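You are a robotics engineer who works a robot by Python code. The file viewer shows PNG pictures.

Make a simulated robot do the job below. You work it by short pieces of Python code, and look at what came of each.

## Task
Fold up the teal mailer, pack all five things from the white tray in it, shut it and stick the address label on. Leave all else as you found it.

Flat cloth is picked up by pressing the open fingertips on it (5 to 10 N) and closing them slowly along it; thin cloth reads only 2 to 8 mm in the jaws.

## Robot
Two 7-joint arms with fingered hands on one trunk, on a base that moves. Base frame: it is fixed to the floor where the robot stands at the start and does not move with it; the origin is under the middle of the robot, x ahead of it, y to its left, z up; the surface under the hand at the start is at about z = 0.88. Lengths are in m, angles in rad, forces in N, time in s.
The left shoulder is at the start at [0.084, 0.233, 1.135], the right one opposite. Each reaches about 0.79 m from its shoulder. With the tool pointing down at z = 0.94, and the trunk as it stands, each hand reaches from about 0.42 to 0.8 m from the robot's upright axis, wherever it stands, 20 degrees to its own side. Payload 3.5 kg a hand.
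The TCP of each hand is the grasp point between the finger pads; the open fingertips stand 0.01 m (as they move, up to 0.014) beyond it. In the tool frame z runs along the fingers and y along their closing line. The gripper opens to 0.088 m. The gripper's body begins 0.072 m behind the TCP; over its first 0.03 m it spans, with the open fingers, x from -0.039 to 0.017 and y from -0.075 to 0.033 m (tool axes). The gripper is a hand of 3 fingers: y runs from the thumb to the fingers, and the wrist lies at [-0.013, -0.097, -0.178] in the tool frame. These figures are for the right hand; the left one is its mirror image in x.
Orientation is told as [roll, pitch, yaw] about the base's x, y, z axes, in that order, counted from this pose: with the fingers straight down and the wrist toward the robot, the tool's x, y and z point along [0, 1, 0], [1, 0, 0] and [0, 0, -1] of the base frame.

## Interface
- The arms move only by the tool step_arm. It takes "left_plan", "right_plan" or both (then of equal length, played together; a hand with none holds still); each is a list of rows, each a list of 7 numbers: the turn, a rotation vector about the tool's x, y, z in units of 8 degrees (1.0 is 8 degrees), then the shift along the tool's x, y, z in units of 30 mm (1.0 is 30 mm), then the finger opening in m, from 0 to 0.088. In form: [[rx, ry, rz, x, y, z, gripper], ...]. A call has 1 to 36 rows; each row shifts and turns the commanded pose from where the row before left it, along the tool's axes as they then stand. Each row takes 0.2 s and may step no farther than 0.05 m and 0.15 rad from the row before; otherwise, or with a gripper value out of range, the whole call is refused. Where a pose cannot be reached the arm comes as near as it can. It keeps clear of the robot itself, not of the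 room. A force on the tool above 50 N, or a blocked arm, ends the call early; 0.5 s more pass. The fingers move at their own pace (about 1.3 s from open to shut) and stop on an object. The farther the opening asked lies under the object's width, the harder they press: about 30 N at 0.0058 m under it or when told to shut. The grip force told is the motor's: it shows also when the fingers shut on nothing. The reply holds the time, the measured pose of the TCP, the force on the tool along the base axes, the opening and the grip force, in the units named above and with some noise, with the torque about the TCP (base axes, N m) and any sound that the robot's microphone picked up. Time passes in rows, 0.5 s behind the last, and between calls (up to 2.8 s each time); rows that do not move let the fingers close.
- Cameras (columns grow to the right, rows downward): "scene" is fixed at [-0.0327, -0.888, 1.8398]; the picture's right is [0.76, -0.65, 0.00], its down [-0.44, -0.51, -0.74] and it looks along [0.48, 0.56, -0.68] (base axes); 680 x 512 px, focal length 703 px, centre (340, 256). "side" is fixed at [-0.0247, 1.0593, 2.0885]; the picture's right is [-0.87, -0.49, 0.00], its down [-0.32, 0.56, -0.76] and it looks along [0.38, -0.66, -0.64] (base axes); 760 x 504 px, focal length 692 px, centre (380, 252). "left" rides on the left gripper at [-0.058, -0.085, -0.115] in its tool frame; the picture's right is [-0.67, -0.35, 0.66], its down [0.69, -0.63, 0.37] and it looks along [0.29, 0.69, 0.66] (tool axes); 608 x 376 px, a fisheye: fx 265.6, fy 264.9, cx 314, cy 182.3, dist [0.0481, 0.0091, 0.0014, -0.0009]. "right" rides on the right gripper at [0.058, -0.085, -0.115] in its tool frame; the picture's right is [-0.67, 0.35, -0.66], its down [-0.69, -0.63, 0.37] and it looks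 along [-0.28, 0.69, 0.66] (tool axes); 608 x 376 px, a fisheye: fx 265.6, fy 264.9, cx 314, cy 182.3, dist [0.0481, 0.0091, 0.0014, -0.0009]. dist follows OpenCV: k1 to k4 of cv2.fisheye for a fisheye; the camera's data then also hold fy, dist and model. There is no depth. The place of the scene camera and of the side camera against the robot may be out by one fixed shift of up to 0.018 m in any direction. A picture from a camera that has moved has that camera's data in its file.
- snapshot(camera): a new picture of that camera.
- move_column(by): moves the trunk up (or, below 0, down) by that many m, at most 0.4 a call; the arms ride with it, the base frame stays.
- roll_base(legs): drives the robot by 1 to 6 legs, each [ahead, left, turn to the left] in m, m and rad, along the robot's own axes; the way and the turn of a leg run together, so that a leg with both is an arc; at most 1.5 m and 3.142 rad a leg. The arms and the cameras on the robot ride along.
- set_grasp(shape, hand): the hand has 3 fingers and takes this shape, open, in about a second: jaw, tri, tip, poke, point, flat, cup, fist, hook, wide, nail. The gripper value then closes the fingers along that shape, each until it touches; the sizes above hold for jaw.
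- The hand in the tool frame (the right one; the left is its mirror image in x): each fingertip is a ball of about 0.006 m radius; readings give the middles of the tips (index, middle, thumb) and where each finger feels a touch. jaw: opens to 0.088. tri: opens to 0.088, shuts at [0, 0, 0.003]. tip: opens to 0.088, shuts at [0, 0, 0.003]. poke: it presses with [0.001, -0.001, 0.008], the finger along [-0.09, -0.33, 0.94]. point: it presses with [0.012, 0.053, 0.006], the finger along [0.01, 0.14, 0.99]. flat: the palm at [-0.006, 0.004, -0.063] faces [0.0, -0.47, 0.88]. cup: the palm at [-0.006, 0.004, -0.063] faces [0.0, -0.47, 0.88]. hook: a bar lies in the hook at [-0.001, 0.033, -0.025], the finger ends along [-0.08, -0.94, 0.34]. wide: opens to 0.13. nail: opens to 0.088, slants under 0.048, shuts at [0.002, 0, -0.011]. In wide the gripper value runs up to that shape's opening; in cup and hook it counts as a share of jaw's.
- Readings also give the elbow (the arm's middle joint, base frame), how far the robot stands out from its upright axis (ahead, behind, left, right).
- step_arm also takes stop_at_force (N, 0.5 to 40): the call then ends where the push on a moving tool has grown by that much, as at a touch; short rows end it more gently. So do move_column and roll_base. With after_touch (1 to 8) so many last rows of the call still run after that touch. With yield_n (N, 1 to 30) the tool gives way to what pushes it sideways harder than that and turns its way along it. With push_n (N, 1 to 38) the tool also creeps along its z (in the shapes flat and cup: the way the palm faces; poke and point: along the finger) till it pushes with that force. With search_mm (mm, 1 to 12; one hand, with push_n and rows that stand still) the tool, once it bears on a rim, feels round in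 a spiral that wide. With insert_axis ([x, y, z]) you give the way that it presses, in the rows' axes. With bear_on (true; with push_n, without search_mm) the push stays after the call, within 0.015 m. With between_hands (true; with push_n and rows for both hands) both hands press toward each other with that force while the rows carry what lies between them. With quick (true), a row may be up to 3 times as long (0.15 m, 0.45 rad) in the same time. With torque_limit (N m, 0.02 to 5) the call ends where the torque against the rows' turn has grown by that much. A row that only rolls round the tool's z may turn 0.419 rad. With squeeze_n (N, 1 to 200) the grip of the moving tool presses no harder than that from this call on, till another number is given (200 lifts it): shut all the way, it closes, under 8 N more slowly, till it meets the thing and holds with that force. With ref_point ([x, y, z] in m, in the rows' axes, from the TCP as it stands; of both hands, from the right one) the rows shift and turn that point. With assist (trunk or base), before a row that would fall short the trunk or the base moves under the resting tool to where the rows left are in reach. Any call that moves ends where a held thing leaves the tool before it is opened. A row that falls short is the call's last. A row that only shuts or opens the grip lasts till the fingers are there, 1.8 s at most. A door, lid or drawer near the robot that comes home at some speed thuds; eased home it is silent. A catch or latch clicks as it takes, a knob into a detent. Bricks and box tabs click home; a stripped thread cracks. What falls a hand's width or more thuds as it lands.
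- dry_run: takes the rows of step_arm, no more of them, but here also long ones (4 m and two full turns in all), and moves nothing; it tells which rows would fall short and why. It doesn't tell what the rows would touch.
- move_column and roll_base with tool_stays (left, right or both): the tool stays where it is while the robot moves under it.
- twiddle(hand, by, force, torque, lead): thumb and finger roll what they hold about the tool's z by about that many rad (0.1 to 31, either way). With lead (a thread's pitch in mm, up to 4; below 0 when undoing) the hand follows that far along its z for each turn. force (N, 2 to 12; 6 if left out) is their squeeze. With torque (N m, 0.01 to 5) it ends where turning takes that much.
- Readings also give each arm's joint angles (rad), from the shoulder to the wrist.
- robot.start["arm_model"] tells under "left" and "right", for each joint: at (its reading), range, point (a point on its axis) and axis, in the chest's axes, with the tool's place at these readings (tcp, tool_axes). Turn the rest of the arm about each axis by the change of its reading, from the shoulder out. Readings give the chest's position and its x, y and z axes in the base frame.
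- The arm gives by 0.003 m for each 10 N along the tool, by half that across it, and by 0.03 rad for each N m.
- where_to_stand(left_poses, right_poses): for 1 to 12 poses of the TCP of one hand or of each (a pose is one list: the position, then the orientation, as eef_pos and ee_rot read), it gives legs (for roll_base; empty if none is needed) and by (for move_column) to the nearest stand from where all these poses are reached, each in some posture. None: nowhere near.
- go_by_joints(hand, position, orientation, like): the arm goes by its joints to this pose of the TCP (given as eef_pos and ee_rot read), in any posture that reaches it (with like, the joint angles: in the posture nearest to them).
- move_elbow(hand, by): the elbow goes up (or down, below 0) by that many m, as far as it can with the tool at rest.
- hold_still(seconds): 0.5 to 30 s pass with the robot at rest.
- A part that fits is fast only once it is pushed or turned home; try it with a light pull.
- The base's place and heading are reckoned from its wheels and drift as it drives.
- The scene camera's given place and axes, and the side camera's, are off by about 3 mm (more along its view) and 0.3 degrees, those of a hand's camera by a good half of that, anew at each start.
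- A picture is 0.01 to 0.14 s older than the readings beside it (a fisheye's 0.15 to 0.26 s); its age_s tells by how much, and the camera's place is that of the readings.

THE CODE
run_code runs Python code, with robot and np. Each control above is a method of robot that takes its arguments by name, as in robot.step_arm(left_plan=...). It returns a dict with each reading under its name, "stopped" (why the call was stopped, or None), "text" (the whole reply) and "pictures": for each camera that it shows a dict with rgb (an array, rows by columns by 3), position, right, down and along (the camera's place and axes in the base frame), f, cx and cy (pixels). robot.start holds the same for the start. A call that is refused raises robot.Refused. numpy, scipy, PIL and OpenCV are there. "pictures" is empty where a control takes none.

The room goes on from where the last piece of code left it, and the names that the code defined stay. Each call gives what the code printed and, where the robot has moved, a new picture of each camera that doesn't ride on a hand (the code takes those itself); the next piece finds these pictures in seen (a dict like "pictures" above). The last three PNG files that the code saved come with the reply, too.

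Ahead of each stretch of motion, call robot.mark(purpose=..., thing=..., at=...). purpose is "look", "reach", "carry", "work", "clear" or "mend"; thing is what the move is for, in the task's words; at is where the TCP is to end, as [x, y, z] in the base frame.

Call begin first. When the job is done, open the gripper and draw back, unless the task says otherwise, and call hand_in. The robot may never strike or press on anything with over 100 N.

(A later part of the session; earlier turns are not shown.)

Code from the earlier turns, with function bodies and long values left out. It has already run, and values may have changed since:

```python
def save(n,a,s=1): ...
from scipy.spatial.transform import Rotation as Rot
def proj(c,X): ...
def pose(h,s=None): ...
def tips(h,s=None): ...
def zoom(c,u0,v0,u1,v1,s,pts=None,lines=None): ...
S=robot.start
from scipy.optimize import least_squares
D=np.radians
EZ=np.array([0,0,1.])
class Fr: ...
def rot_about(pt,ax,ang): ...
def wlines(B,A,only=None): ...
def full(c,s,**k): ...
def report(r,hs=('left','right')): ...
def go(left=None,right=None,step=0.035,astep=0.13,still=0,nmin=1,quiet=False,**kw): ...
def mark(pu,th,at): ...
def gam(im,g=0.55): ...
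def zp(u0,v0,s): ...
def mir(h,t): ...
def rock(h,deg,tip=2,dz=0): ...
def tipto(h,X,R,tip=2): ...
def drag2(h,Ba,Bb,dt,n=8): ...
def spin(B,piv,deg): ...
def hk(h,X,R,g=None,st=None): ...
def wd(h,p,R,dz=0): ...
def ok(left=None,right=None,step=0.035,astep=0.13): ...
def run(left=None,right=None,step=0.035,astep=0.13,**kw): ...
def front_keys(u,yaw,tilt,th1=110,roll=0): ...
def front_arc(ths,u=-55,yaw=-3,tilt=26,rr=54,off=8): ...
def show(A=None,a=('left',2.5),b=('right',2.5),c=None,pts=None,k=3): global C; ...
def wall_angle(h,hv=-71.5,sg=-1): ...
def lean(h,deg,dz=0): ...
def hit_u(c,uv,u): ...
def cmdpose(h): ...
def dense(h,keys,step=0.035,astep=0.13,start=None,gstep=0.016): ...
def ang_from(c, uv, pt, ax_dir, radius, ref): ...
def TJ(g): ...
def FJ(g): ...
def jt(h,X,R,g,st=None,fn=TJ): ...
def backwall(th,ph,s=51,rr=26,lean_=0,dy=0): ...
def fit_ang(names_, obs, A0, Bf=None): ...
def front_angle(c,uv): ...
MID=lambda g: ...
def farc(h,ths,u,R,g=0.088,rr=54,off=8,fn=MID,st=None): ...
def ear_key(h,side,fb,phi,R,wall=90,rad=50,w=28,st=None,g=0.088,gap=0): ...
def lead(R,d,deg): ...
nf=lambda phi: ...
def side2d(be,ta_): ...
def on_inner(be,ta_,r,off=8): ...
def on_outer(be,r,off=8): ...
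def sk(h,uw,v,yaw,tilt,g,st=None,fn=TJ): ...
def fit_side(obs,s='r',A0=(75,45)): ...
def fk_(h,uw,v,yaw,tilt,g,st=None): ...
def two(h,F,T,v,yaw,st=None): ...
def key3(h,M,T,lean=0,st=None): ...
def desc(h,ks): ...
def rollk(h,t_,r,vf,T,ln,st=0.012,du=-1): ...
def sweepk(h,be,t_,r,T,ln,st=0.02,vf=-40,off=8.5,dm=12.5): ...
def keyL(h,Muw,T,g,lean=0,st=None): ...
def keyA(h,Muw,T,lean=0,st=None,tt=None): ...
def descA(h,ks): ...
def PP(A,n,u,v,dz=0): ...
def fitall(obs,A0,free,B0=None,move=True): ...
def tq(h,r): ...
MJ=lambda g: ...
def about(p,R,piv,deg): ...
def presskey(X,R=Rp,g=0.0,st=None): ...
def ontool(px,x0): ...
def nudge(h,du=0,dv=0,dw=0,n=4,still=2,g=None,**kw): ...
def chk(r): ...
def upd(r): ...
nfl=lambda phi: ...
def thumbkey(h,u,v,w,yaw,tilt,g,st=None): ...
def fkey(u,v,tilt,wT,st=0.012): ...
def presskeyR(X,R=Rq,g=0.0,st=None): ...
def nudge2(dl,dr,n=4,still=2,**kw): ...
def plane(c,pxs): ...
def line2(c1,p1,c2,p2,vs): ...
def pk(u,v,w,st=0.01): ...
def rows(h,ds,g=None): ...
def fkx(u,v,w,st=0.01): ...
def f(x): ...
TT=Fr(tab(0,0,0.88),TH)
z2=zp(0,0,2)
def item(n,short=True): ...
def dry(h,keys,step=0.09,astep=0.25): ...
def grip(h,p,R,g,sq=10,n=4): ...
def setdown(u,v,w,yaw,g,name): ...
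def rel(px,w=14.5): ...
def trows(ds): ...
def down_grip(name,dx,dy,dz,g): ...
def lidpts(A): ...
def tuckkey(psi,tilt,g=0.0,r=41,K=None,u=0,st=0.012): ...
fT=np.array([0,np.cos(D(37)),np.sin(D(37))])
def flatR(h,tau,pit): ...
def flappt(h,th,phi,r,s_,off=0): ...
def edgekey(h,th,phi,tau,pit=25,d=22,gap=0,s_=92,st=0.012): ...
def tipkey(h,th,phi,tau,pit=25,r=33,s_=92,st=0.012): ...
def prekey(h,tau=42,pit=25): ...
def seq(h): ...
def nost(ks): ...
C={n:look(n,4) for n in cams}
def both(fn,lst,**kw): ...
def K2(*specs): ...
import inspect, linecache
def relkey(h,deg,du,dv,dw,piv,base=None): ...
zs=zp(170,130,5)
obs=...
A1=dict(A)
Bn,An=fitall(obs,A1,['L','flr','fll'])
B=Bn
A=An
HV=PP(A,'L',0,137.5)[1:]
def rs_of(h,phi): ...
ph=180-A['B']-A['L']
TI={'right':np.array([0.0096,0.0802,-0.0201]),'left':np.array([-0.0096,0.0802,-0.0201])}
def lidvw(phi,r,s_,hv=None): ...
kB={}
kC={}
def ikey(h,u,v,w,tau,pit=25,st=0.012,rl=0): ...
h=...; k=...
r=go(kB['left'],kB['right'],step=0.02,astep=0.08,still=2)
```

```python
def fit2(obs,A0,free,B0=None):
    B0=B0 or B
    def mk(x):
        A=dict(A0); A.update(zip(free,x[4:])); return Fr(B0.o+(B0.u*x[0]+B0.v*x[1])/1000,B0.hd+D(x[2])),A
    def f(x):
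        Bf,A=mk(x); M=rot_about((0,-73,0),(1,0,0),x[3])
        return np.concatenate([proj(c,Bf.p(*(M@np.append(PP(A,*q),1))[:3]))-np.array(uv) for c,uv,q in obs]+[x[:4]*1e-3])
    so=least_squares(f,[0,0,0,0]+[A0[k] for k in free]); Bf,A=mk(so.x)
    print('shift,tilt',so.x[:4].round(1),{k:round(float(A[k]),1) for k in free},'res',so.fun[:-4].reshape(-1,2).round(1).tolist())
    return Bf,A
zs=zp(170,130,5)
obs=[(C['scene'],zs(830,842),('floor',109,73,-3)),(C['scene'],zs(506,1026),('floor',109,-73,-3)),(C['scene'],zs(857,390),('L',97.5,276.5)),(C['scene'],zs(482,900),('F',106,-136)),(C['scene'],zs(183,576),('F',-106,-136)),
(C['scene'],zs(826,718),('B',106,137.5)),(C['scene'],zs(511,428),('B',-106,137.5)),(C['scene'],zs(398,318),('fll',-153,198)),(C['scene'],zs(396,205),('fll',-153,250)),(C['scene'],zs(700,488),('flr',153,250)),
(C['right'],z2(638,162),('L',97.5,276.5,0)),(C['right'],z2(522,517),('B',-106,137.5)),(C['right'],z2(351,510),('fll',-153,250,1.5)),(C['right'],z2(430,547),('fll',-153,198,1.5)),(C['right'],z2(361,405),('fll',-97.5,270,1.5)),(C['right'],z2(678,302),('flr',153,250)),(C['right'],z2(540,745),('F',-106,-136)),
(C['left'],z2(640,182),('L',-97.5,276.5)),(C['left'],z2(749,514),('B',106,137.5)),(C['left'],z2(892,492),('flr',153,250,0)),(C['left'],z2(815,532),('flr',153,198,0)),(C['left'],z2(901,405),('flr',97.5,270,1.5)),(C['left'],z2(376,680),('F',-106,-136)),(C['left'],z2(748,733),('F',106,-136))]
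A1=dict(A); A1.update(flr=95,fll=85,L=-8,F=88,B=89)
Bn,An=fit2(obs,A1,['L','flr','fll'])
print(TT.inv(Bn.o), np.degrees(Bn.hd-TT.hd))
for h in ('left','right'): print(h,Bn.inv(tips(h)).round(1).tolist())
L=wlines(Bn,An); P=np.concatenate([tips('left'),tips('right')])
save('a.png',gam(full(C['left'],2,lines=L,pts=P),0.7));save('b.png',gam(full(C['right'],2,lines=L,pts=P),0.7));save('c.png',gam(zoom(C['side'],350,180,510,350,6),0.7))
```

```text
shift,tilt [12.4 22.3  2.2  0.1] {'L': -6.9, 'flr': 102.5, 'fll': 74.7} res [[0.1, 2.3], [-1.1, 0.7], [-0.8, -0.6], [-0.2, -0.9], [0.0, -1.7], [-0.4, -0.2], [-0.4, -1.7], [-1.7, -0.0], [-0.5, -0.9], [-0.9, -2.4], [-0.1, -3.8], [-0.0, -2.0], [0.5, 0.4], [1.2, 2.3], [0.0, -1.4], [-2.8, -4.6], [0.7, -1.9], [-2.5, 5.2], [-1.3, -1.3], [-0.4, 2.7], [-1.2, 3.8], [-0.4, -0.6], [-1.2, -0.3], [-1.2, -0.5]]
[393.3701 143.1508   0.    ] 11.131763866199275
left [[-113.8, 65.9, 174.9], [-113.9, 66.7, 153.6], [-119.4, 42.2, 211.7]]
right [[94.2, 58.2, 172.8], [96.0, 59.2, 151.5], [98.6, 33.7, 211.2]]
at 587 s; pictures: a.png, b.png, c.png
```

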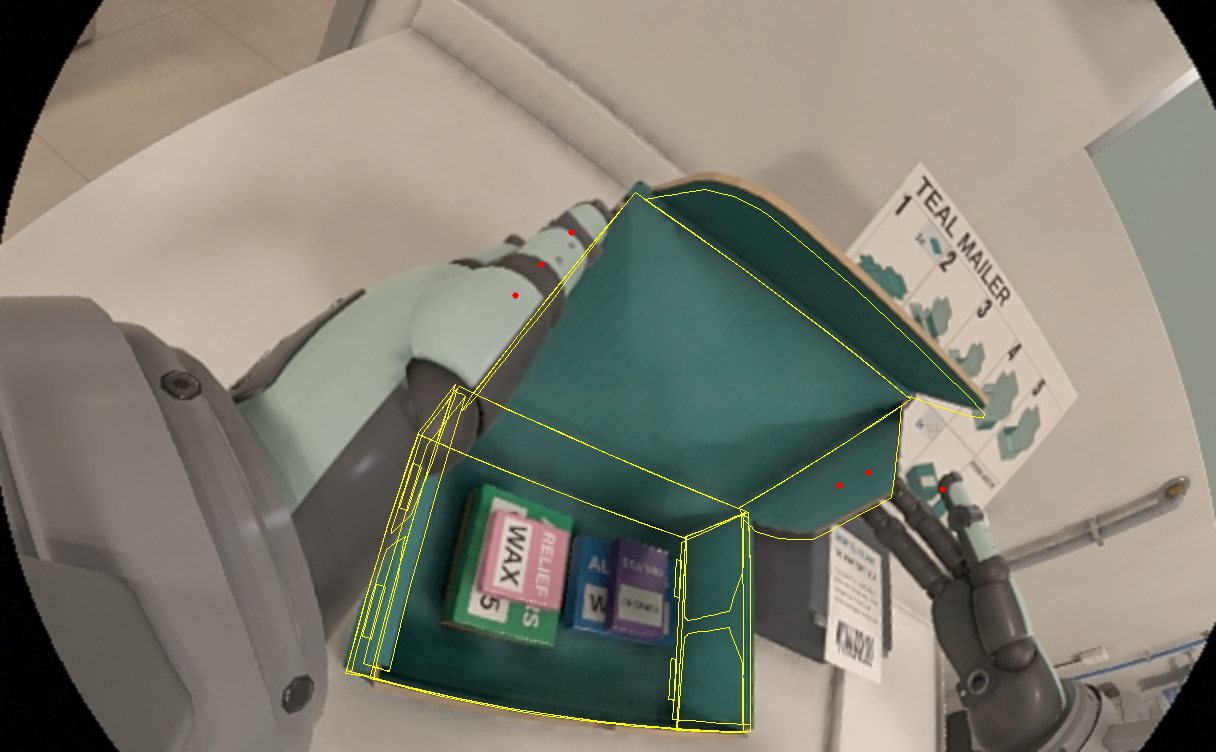

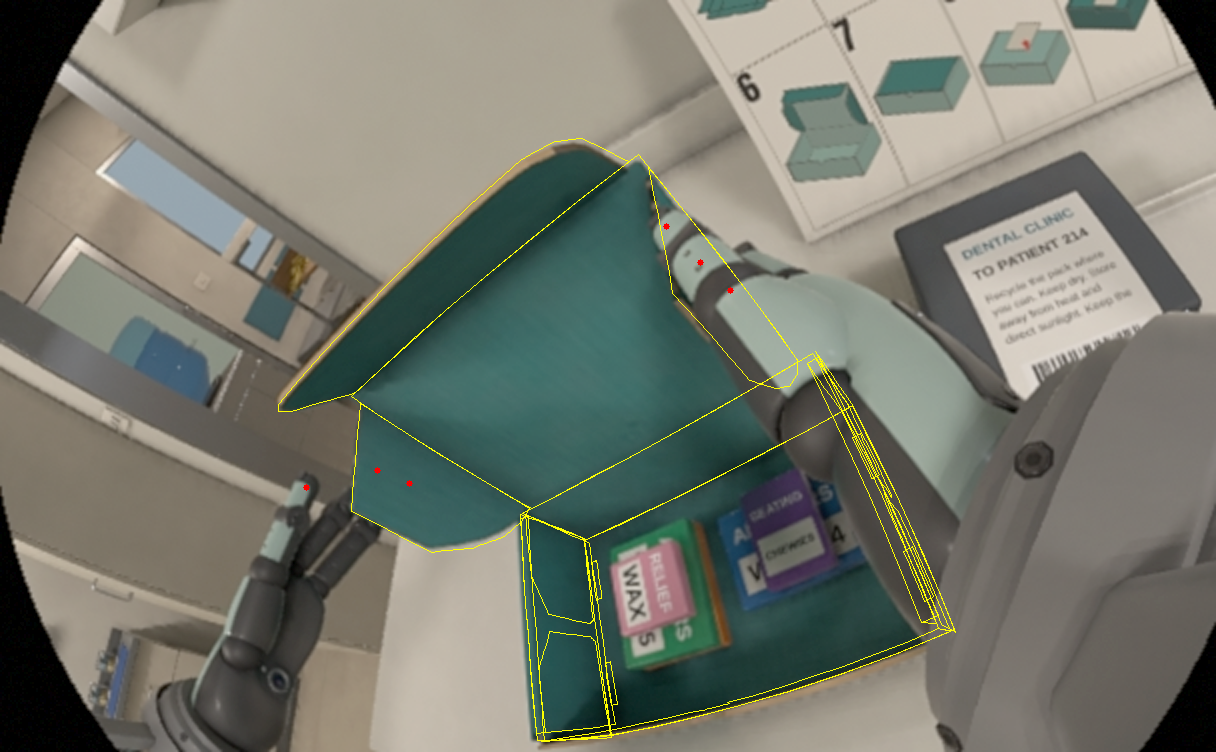

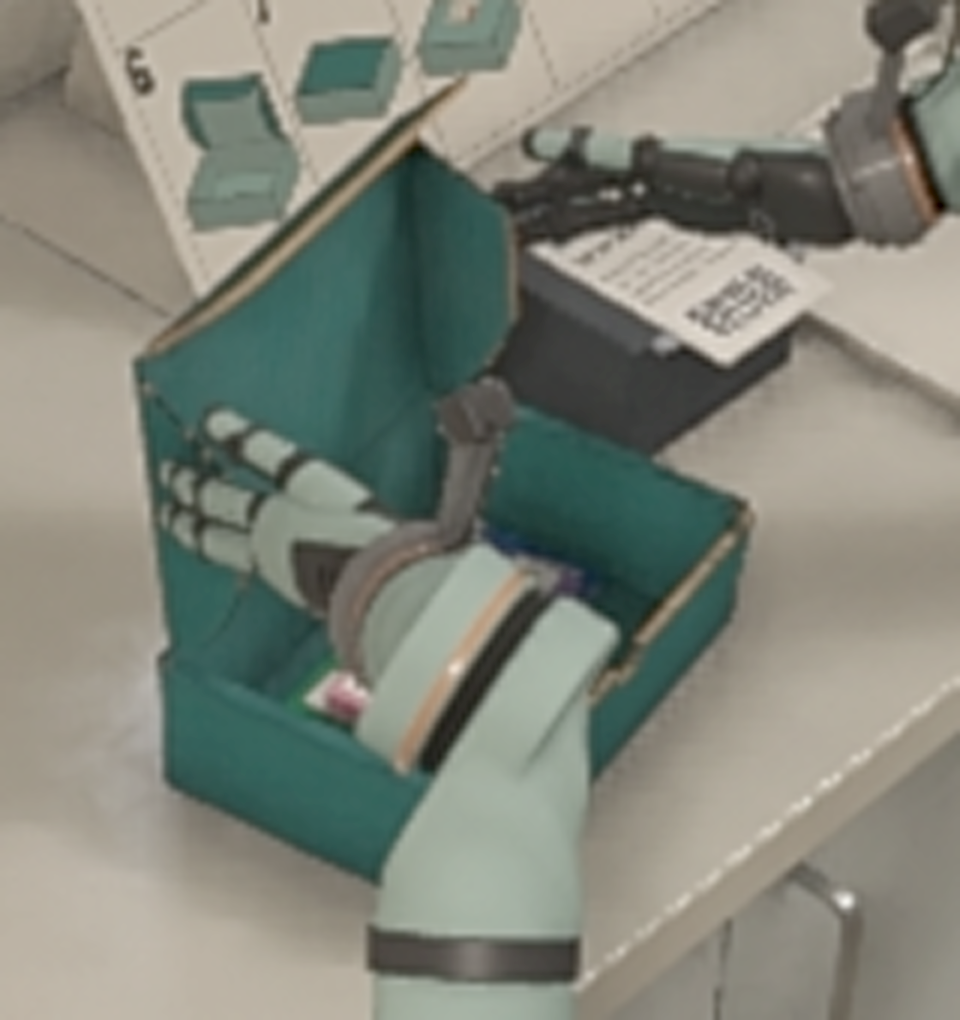

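```python
B=Bn; A=An; HV=PP(A,'L',0,137.5)[1:]
pl={'left_plan':rows('left',[(0,-2,-1.4)]*3+[(2.4,-2,-0.5)]*5+[(0,0,0)]*2),
    'right_plan':rows('right',[(0,-2,-1.2)]*3+[(0.2,-2,-0.5)]*5+[(0,0,0)]*2)}
mark('work','lid flaps of the teal mailer',pose('left')[0]+B.u*0.012-B.v*0.016-EZ*0.006)
r=upd(robot.step_arm(**pl)); report(r); print(tq('left',r),tq('right',r))
show(A,a=('left',2),b=('right',2),c=('scene',170,130,360,350,5))
```

```text
left tcp [-62.9 -22.7 183. ] yaw 16.1 tilt -21.3 roll -76.6 F [-2.6  0.8  0.9] g 0.0808 0.0 tips [[-103.8, 48.0, 166.8], [-103.7, 51.4, 145.6], [-108.1, 25.8, 204.3]]
right tcp [ 49.3 -28.6 182.7] yaw -20.8 tilt -21.4 roll 76.4 F [ 2.5 -0.1  0.4] g 0.0805 0.0 tips [[93.7, 39.5, 166.7], [93.9, 41.2, 145.4], [98.7, 16.6, 205.6]]
  | left_mean force: [0.7, 2.43, 0.8]
  | left_touch: [[-0.0095, 0.0785, -0.0185], [0.0085, 0.0894, -0.0126], -]
  | right_mean force: [-0.64, -2.42, 0.67]
  | right_touch: [[0.0109, 0.0798, -0.0151], [-0.0082, 0.088, -0.0109], -]
  | left joints allow a turn about the tool's z of: [5.934, -0.524]
  | right joints allow a turn about the tool's z of: [1.745, -6.283]
(array([-2.5,  0.5,  0.8]), array([0.11, 0.05, 0.16])) (array([ 2.5, -0.4,  0.7]), array([ 0.06, -0.1 , -0.16]))
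at 590 s; pictures: scene, side, a.png, b.png, c.png
```

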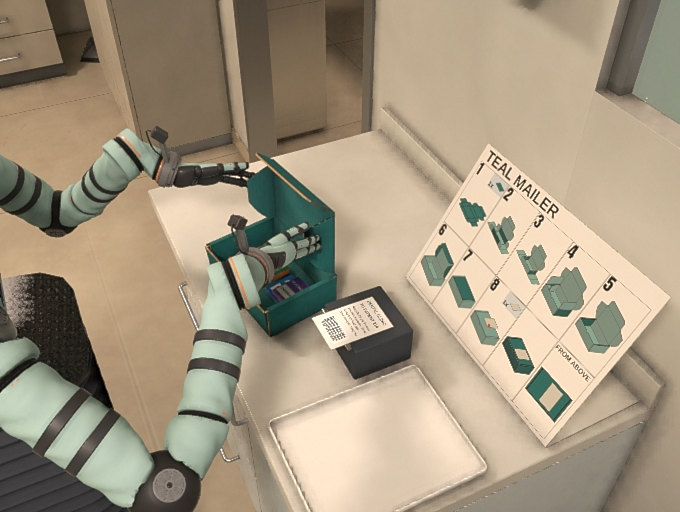

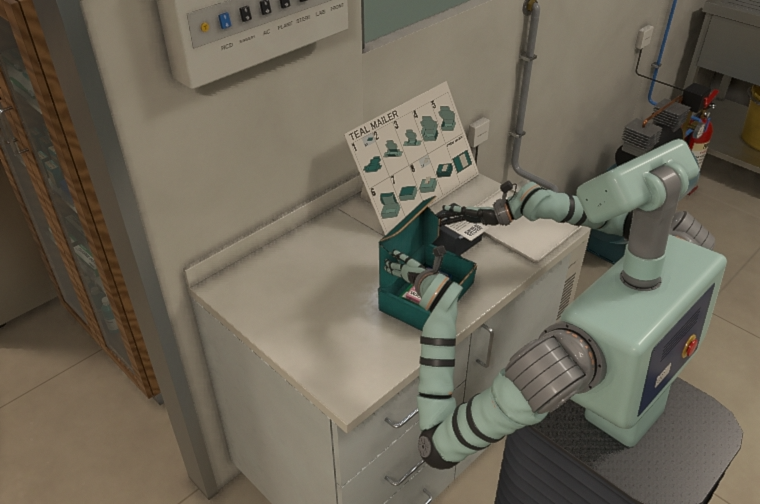

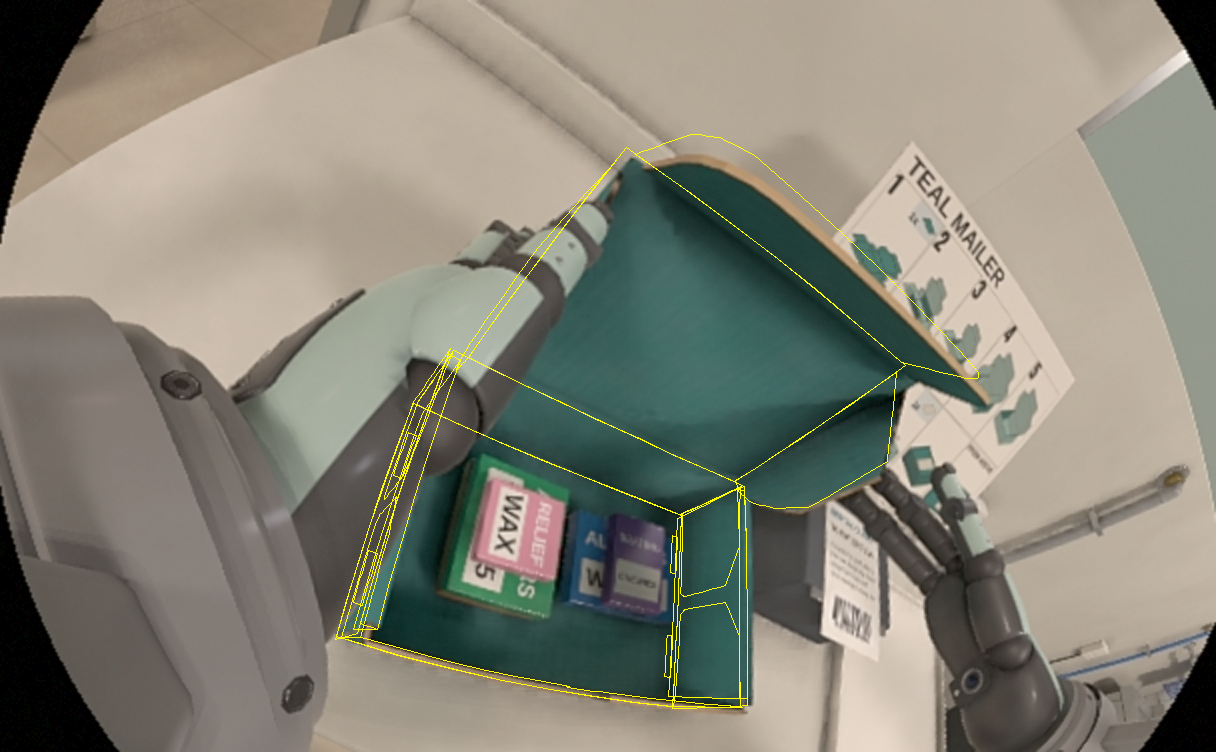

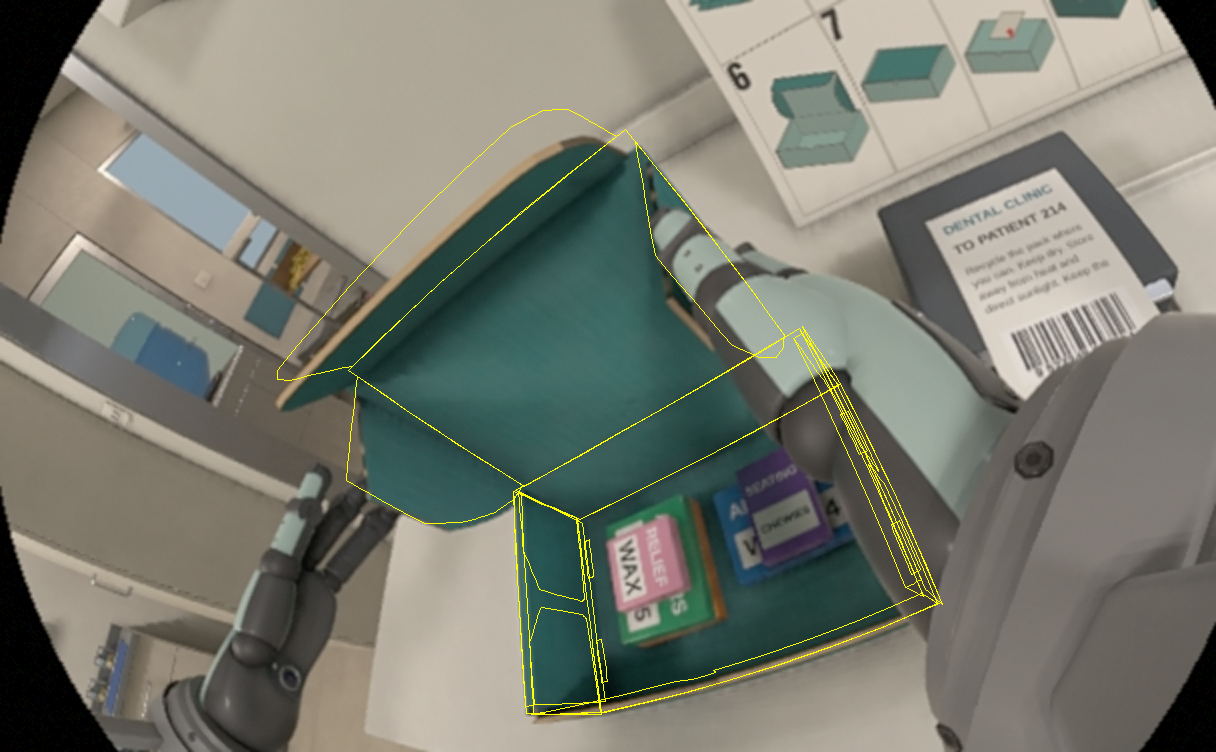

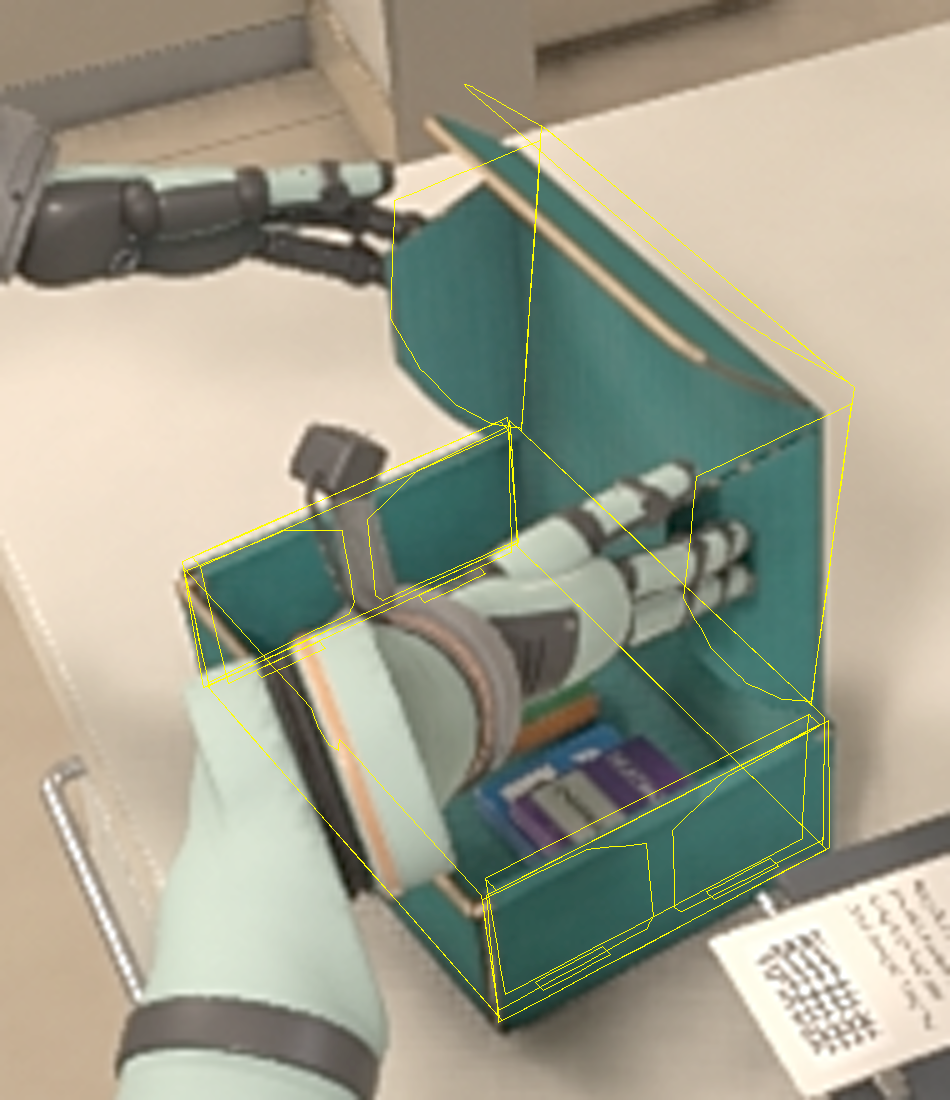

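```python
obs=[(C['scene'],zs(832,846),('floor',109,73,-3)),(C['scene'],zs(506,1034),('floor',109,-73,-3)),(C['scene'],zs(825,413),('L',97.5,276.5)),(C['scene'],zs(480,914),('F',106,-136)),(C['scene'],zs(182,582),('F',-106,-136)),
(C['scene'],zs(826,724),('B',106,137.5)),(C['scene'],zs(510,432),('B',-106,137.5)),(C['scene'],zs(398,362),('fll',-153,198)),(C['scene'],zs(386,250),('fll',-153,250)),(C['scene'],zs(664,512),('flr',153,250)),
(C['right'],z2(640,155),('L',97.5,276.5,0)),(C['right'],z2(520,494),('B',-106,137.5)),(C['right'],z2(367,500),('fll',-153,250,0)),(C['right'],z2(450,531),('fll',-153,198,0)),(C['right'],z2(357,399),('fll',-97.5,270,1.5)),(C['right'],z2(668,302),('flr',153,250)),(C['right'],z2(537,721),('F',-106,-136)),
(C['left'],z2(631,159),('L',-97.5,276.5)),(C['left'],z2(748,490),('B',106,137.5)),(C['left'],z2(881,478),('flr',153,250,0)),(C['left'],z2(800,513),('flr',153,198,0)),(C['left'],z2(903,388),('flr',97.5,270,1.5)),(C['left'],z2(370,637),('F',-106,-136)),(C['left'],z2(746,710),('F',106,-136))]
A1=dict(A); A1.update(flr=105,fll=88,L=0,F=88,B=89)
Bn,An=fit2(obs,A1,['L','flr','fll'])
print(TT.inv(Bn.o), np.degrees(Bn.hd-TT.hd))
for h in ('left','right'): print(h,Bn.inv(tips(h)).round(1).tolist())
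save('a.png',gam(zoom(C['side'],350,180,510,350,6),0.7))
```

```text
shift,tilt [ 2.2 -1.6  0.1 -0.5] {'L': -0.2, 'flr': 108.2, 'fll': 90.4} res [[-0.3, 3.0], [-1.1, 0.2], [-1.1, -1.0], [0.5, -2.7], [0.3, -2.0], [-0.0, -0.0], [-0.1, -1.1], [-1.2, 0.4], [-0.6, 0.1], [-0.4, -2.7], [-2.4, -6.5], [-0.6, -1.3], [0.6, -0.4], [0.4, 1.2], [-0.7, -2.3], [-1.9, -4.7], [-1.7, -2.7], [-2.2, 5.9], [-2.6, -1.1], [-1.9, 3.1], [-1.9, 3.3], [-0.5, 2.5], [-2.2, 2.1], [-0.5, -0.9]]
[395.8115 141.9571   0.    ] 11.242467631803219
left [[-105.8, 49.8, 166.8], [-105.8, 53.3, 145.6], [-110.2, 27.7, 204.3]]
right [[91.6, 40.9, 166.7], [91.8, 42.7, 145.4], [96.6, 18.0, 205.6]]
at 590 s; pictures: a.png
```

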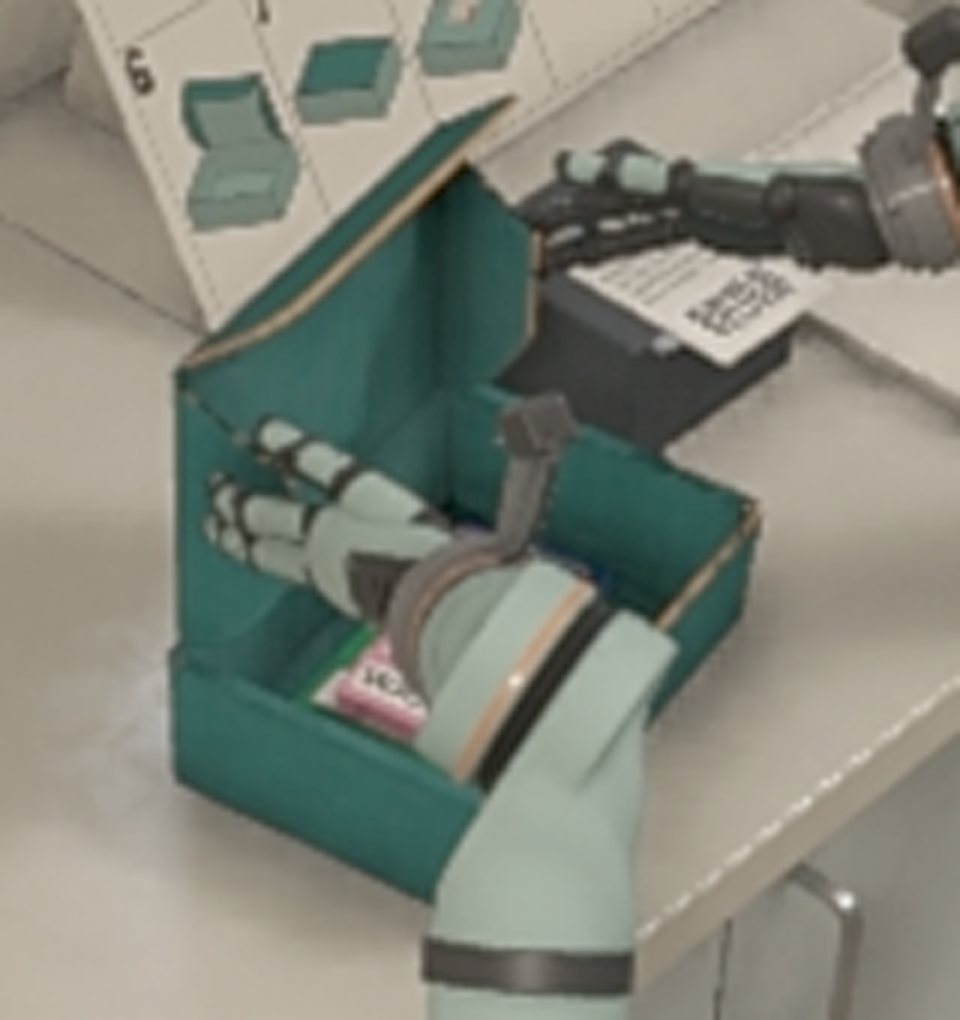

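```python
B=Bn; A=An; HV=PP(A,'L',0,137.5)[1:]
ph=180-A['B']-A['L']; RS={h:rs_of(h,ph) for h in ('left','right')}; print(ph,RS)
UU={'left':-99.8,'right':92}
def ck(h,phi,ds=0,tau=26,pit=25,rl=None,du=0,dr=0,st=0.012):
    r_,s_=RS[h]; rl=(3 if h=='left' else 5) if rl is None else rl
    return ikey(h,UU[h]+du,*lidvw(phi,r_+dr,s_+ds),tau,pit,st,rl)
kC={h:[ck(h,85,-1.5,24),ck(h,78,-2,26),ck(h,71,-2,26)] for h in RS}
mark('work','lid of the teal mailer',kC['right'][-1][0])
r=run(kC['left'],kC['right'],step=0.02,astep=0.08,still=2); print(tq('left',r),tq('right',r))
A['L']=180-A['B']-71; A.update(flr=103,fll=97)
show(A,a=('left',2),b=('right',2),c=('scene',170,130,360,350,5))
```

```text
91.19737557569022 {'left': (np.float64(24.889062508223454), np.float64(97.30830451975224)), 'right': (np.float64(33.757765488204605), np.float64(97.06372145313067))}
left tcp [-63.  -55.9 166.3] yaw 14.2 tilt -21.3 roll -76.6 F [-1.3  0.2 -0.2] g 0.0808 0.1 tips [[-99.7, 17.1, 150.9], [-98.6, 17.4, 129.4], [-106.4, -5.9, 187.6]]
right tcp [ 53.7 -62.5 166.6] yaw -14.2 tilt -22.6 roll 78.0 F [-0.2 -0.   0. ] g 0.0 0.0 tips [[91.5, 9.9, 147.7], [91.6, 10.1, 127.5], [98.7, -12.1, 187.4]]
  | left_mean force: [0.28, 1.28, 0.45]
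  | left_touch: [-, [0.0086, 0.0861, -0.0111], -]
  | right_mean force: [-0.15, -0.78, 0.09]
  | left joints allow a turn about the tool's z of: [5.76, -0.524]
  | right joints allow a turn about the tool's z of: [1.745, -0.349]
(array([-1.3,  0.2,  0.4]), array([0.04, 0.05, 0.03])) (array([ 0.8, -0.1,  0.1]), array([ 0.01, -0.04,  0.01]))
at 593 s; pictures: scene, side, a.png, b.png, c.png
```

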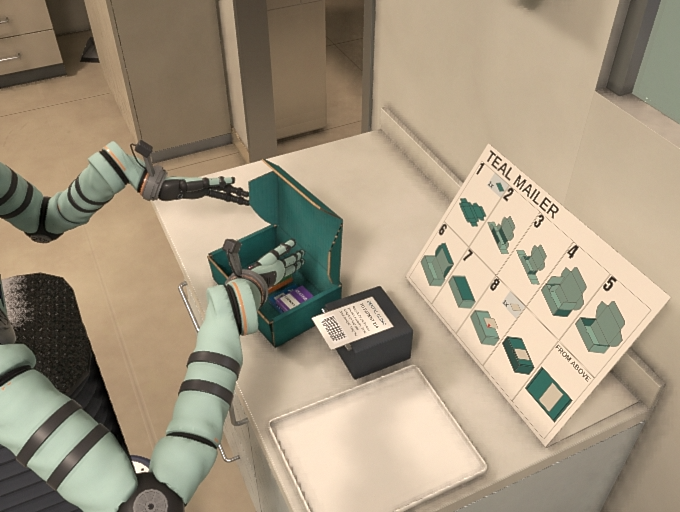

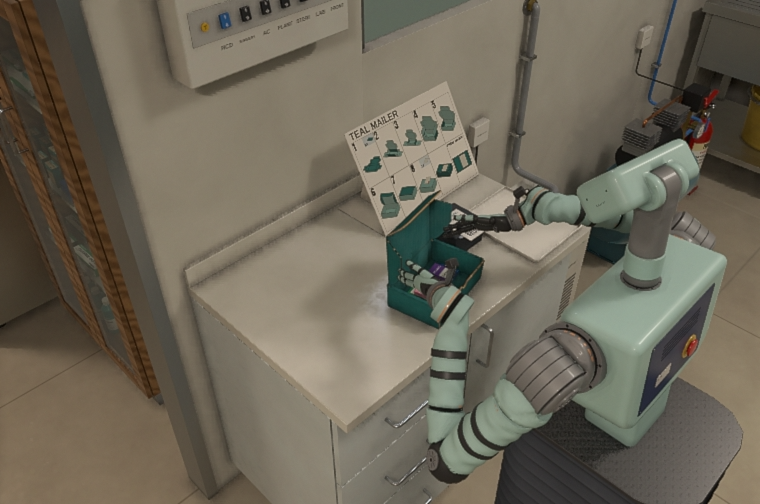

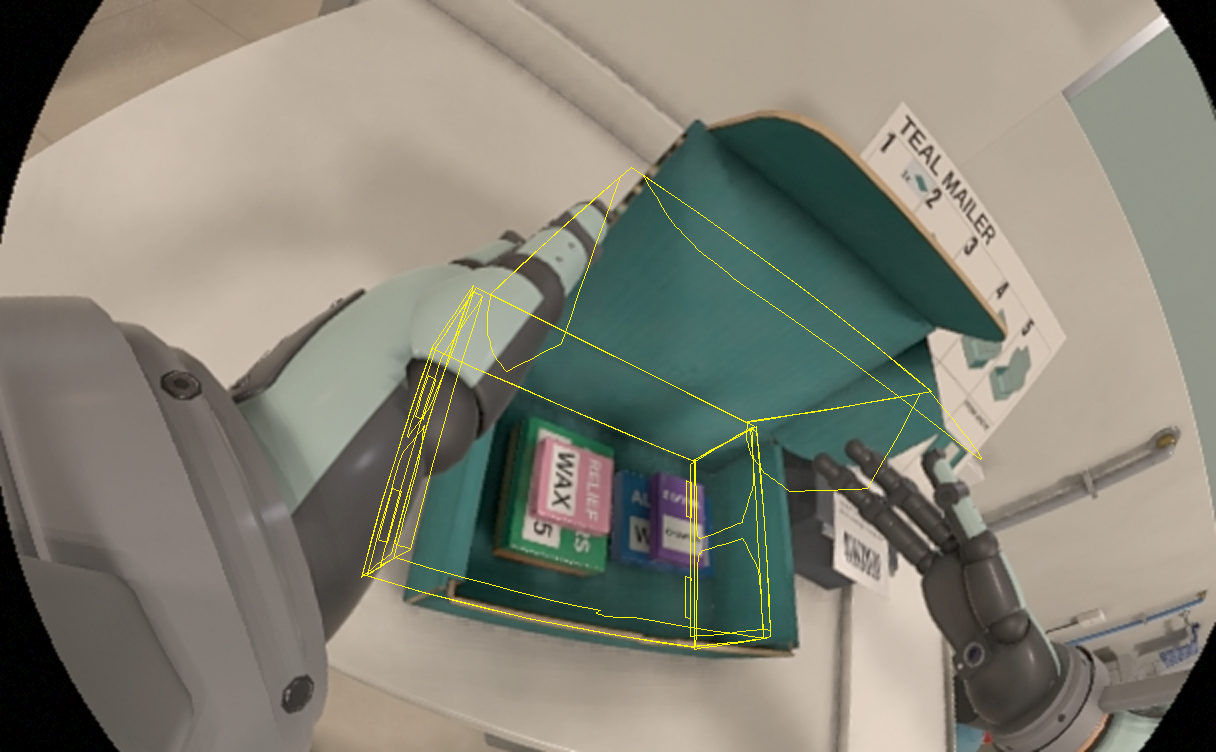

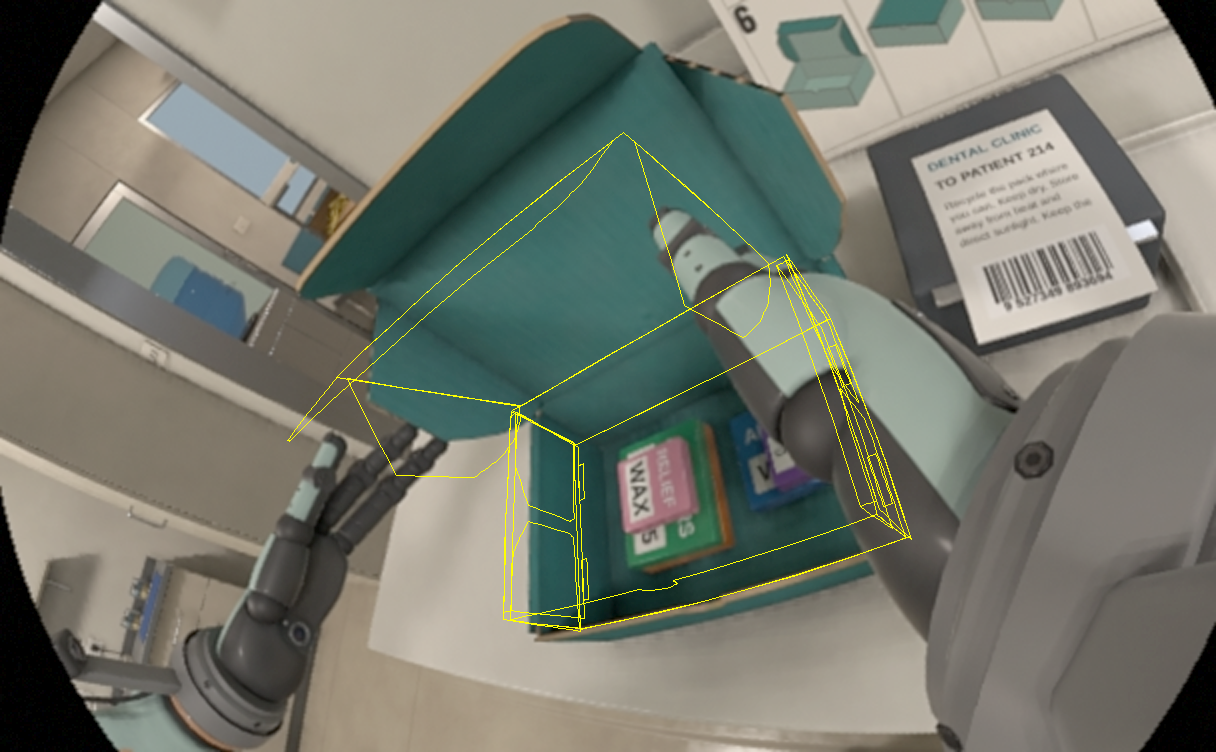

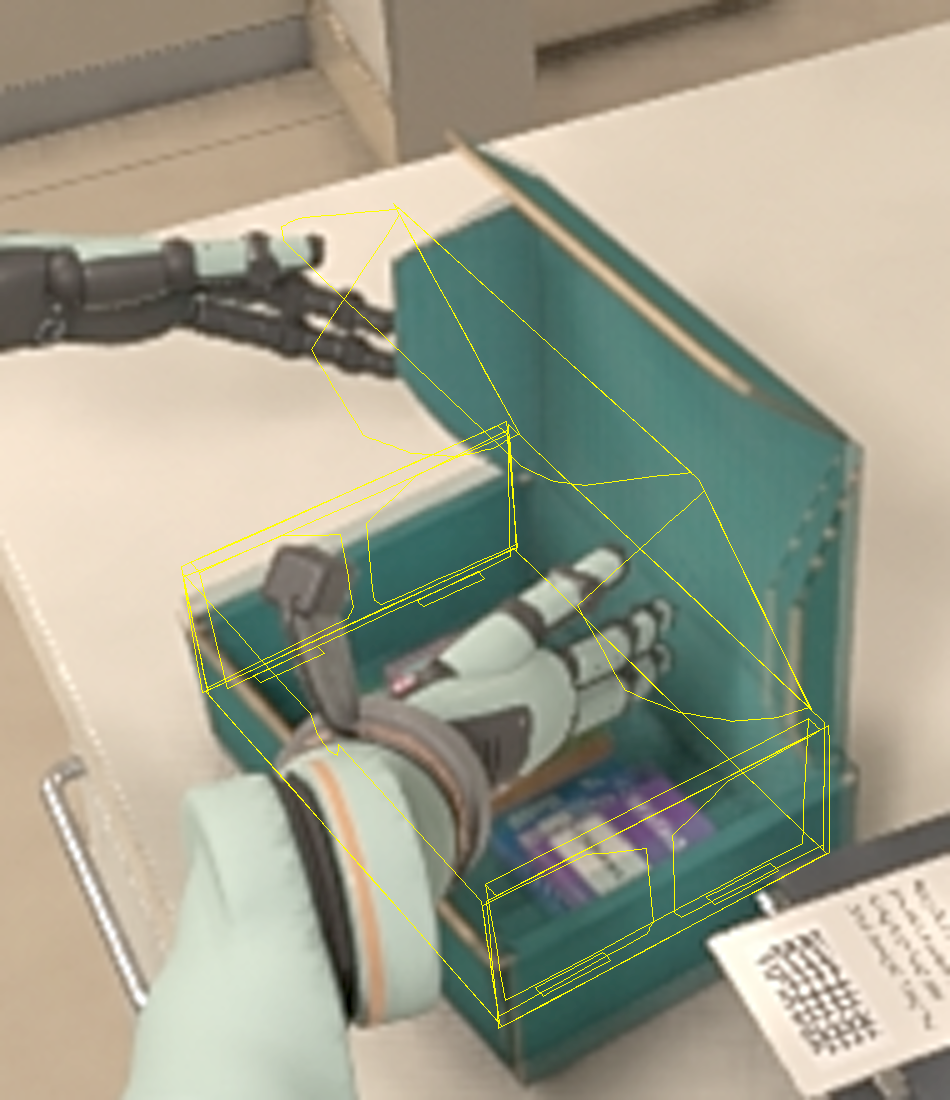

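```python
show(None,a=('left',2),b=('right',2),c=('scene',170,130,400,370,4))
save('d.png',gam(zoom(C['side'],350,180,510,350,6),0.7))
```

```text
at 593 s; pictures: b.png, c.png, d.png
```

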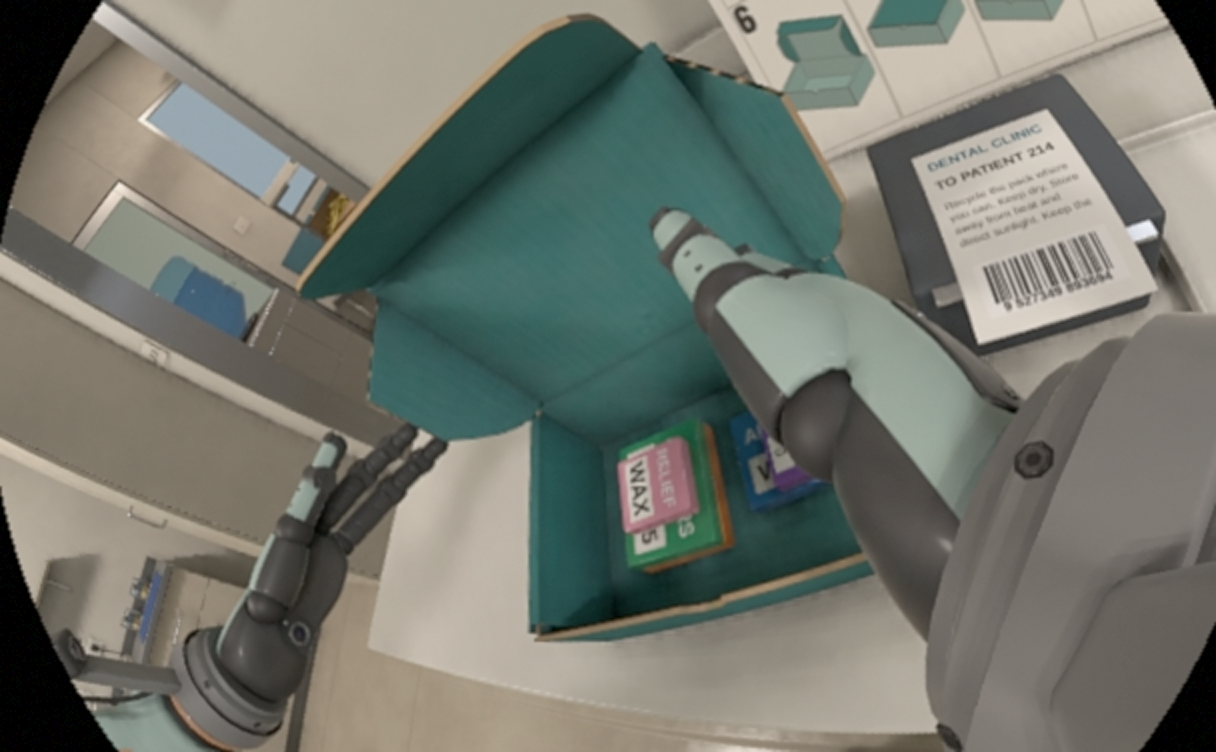

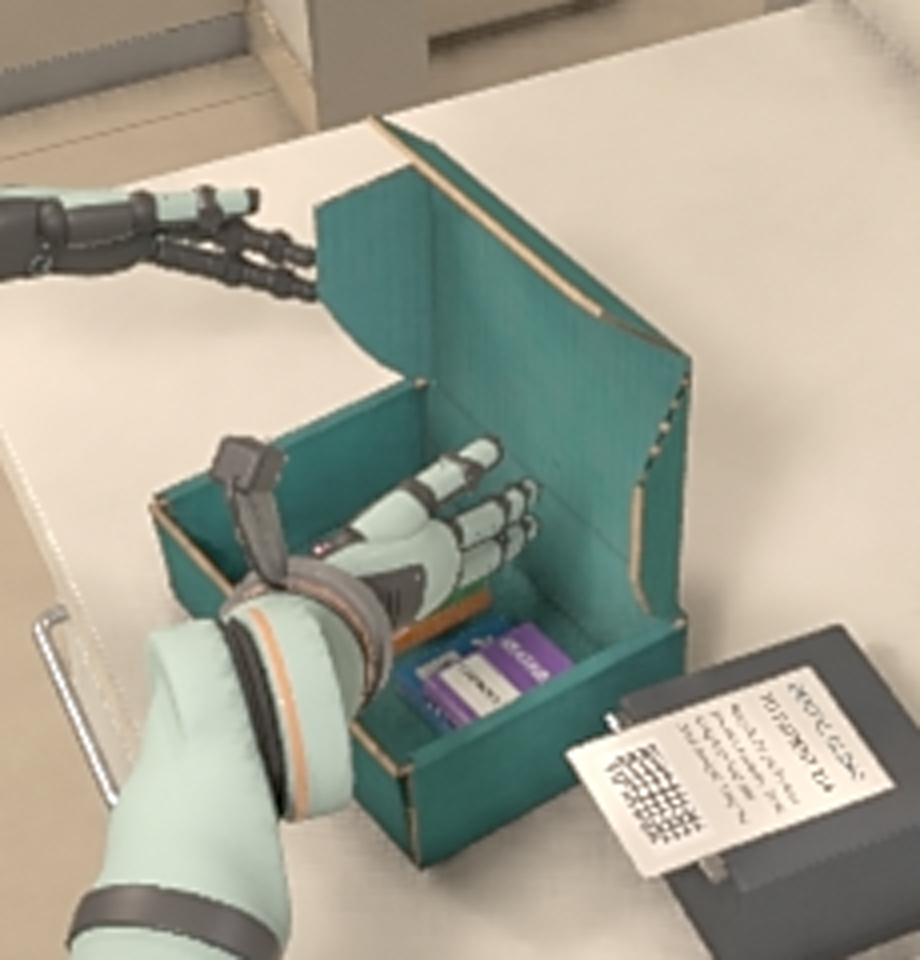

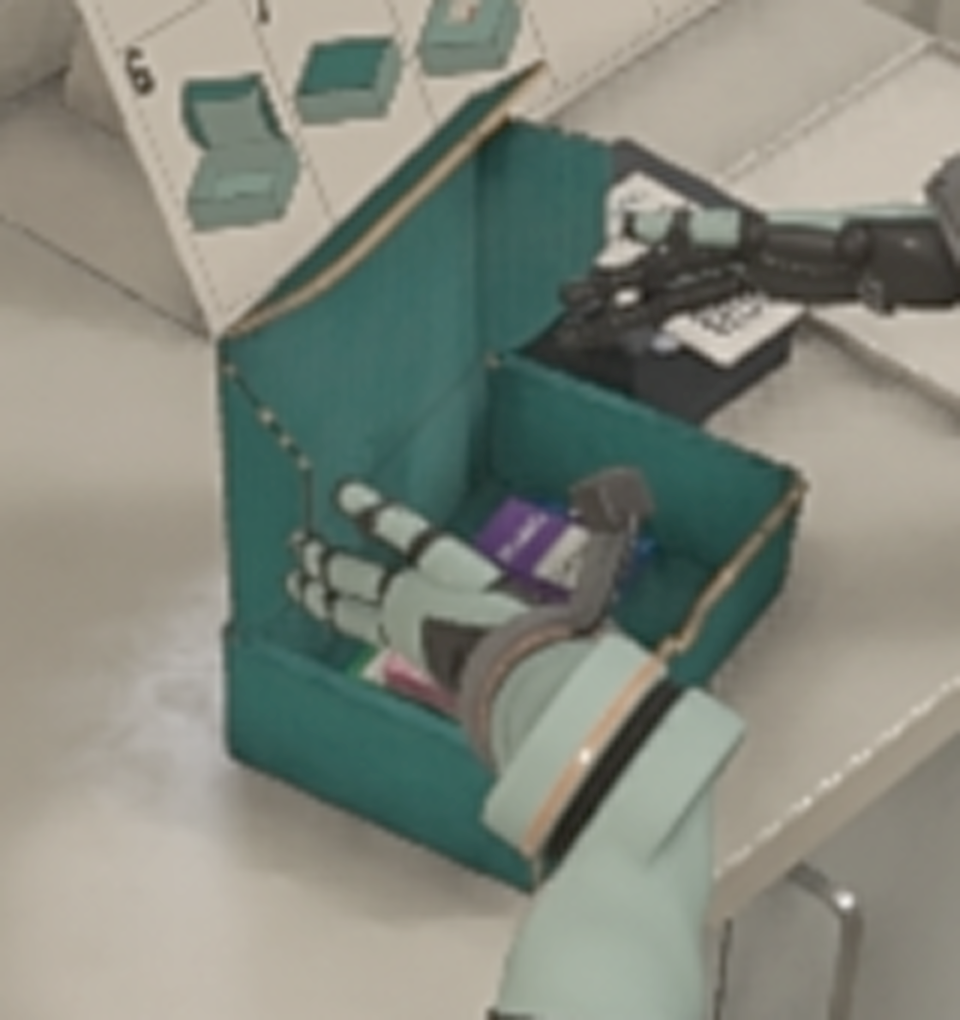

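```python
zs=zp(170,130,4); zd=zp(350,180,6)
obs=[(C['scene'],zs(422,870),('floor',109,-73,-3)),(C['scene'],zs(690,357),('L',97.5,276.5)),(C['scene'],zs(402,770),('F',106,-136)),(C['scene'],zs(154,505),('F',-106,-136)),
(C['scene'],zs(683,622),('B',106,137.5)),(C['scene'],zs(420,382),('B',-106,137.5)),(C['scene'],zs(320,300),('fll',-153,198)),(C['scene'],zs(315,210),('fll',-153,250)),(C['scene'],zs(638,487),('flr',153,250)),(C['scene'],zs(634,590),('flr',153,198)),
(C['side'],zd(220,341),('L',-97.5,276.5)),(C['side'],zd(306,463),('fll',-153,250)),(C['side'],zd(610,148),('flr',153,250)),(C['side'],zd(803,483),('F',106,-136)),(C['side'],zd(228,752),('floor',-109,73,-3)),(C['side'],zd(492,360),('B',106,137.5)),
(C['right'],z2(652,43),('L',97.5,276.5,0)),(C['right'],z2(537,413),('B',-106,137.5)),(C['right'],z2(369,401),('fll',-153,250,0)),(C['right'],z2(447,441),('fll',-153,198,0)),(C['right'],z2(786,96),('flr',153,250)),(C['right'],z2(842,200),('flr',153,198)),(C['right'],z2(536,638),('F',-106,-136))]
A1=dict(A); A1.update(flr=55,fll=78,L=0,F=88,B=89)
Bn,An=fit2(obs,A1,['L','flr','fll'])
print(TT.inv(Bn.o), np.degrees(Bn.hd-TT.hd)); B=Bn; A=An
for h in ('left','right'): print(h,Bn.inv(tips(h)).round(1).tolist())
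for q in ((109,73,0),(109,-73,0),(-109,-73,0)): print(TT.inv(B.p(*q)).round(0))
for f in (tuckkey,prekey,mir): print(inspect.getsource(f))
import textwrap
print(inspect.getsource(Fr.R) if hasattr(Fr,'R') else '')
print(S['left_joint angles'],S['right_joint angles'],S['chest position'])
```

```text
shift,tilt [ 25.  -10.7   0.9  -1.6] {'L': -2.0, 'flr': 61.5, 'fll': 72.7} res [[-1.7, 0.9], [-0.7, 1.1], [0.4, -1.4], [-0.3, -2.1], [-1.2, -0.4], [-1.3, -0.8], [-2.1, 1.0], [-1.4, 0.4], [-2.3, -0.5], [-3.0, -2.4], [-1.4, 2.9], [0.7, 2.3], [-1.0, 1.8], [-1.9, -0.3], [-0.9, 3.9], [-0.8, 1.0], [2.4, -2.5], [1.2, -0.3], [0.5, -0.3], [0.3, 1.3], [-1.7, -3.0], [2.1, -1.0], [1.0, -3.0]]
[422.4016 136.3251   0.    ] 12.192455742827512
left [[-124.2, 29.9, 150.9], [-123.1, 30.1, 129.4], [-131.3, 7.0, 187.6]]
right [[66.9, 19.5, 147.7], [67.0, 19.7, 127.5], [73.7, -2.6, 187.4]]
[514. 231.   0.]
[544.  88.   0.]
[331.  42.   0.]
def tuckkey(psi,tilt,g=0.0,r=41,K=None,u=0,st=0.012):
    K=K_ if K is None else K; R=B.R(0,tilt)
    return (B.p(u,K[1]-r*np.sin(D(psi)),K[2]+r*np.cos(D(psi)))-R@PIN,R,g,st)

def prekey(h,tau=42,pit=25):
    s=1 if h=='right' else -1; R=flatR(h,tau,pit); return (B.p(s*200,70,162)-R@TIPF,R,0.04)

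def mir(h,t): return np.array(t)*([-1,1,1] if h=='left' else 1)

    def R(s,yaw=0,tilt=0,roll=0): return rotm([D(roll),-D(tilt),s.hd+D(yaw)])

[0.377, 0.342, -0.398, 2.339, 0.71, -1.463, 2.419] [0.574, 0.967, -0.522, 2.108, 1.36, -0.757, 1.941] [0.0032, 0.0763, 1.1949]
at 593 s; pictures: none, as the robot has not moved
```

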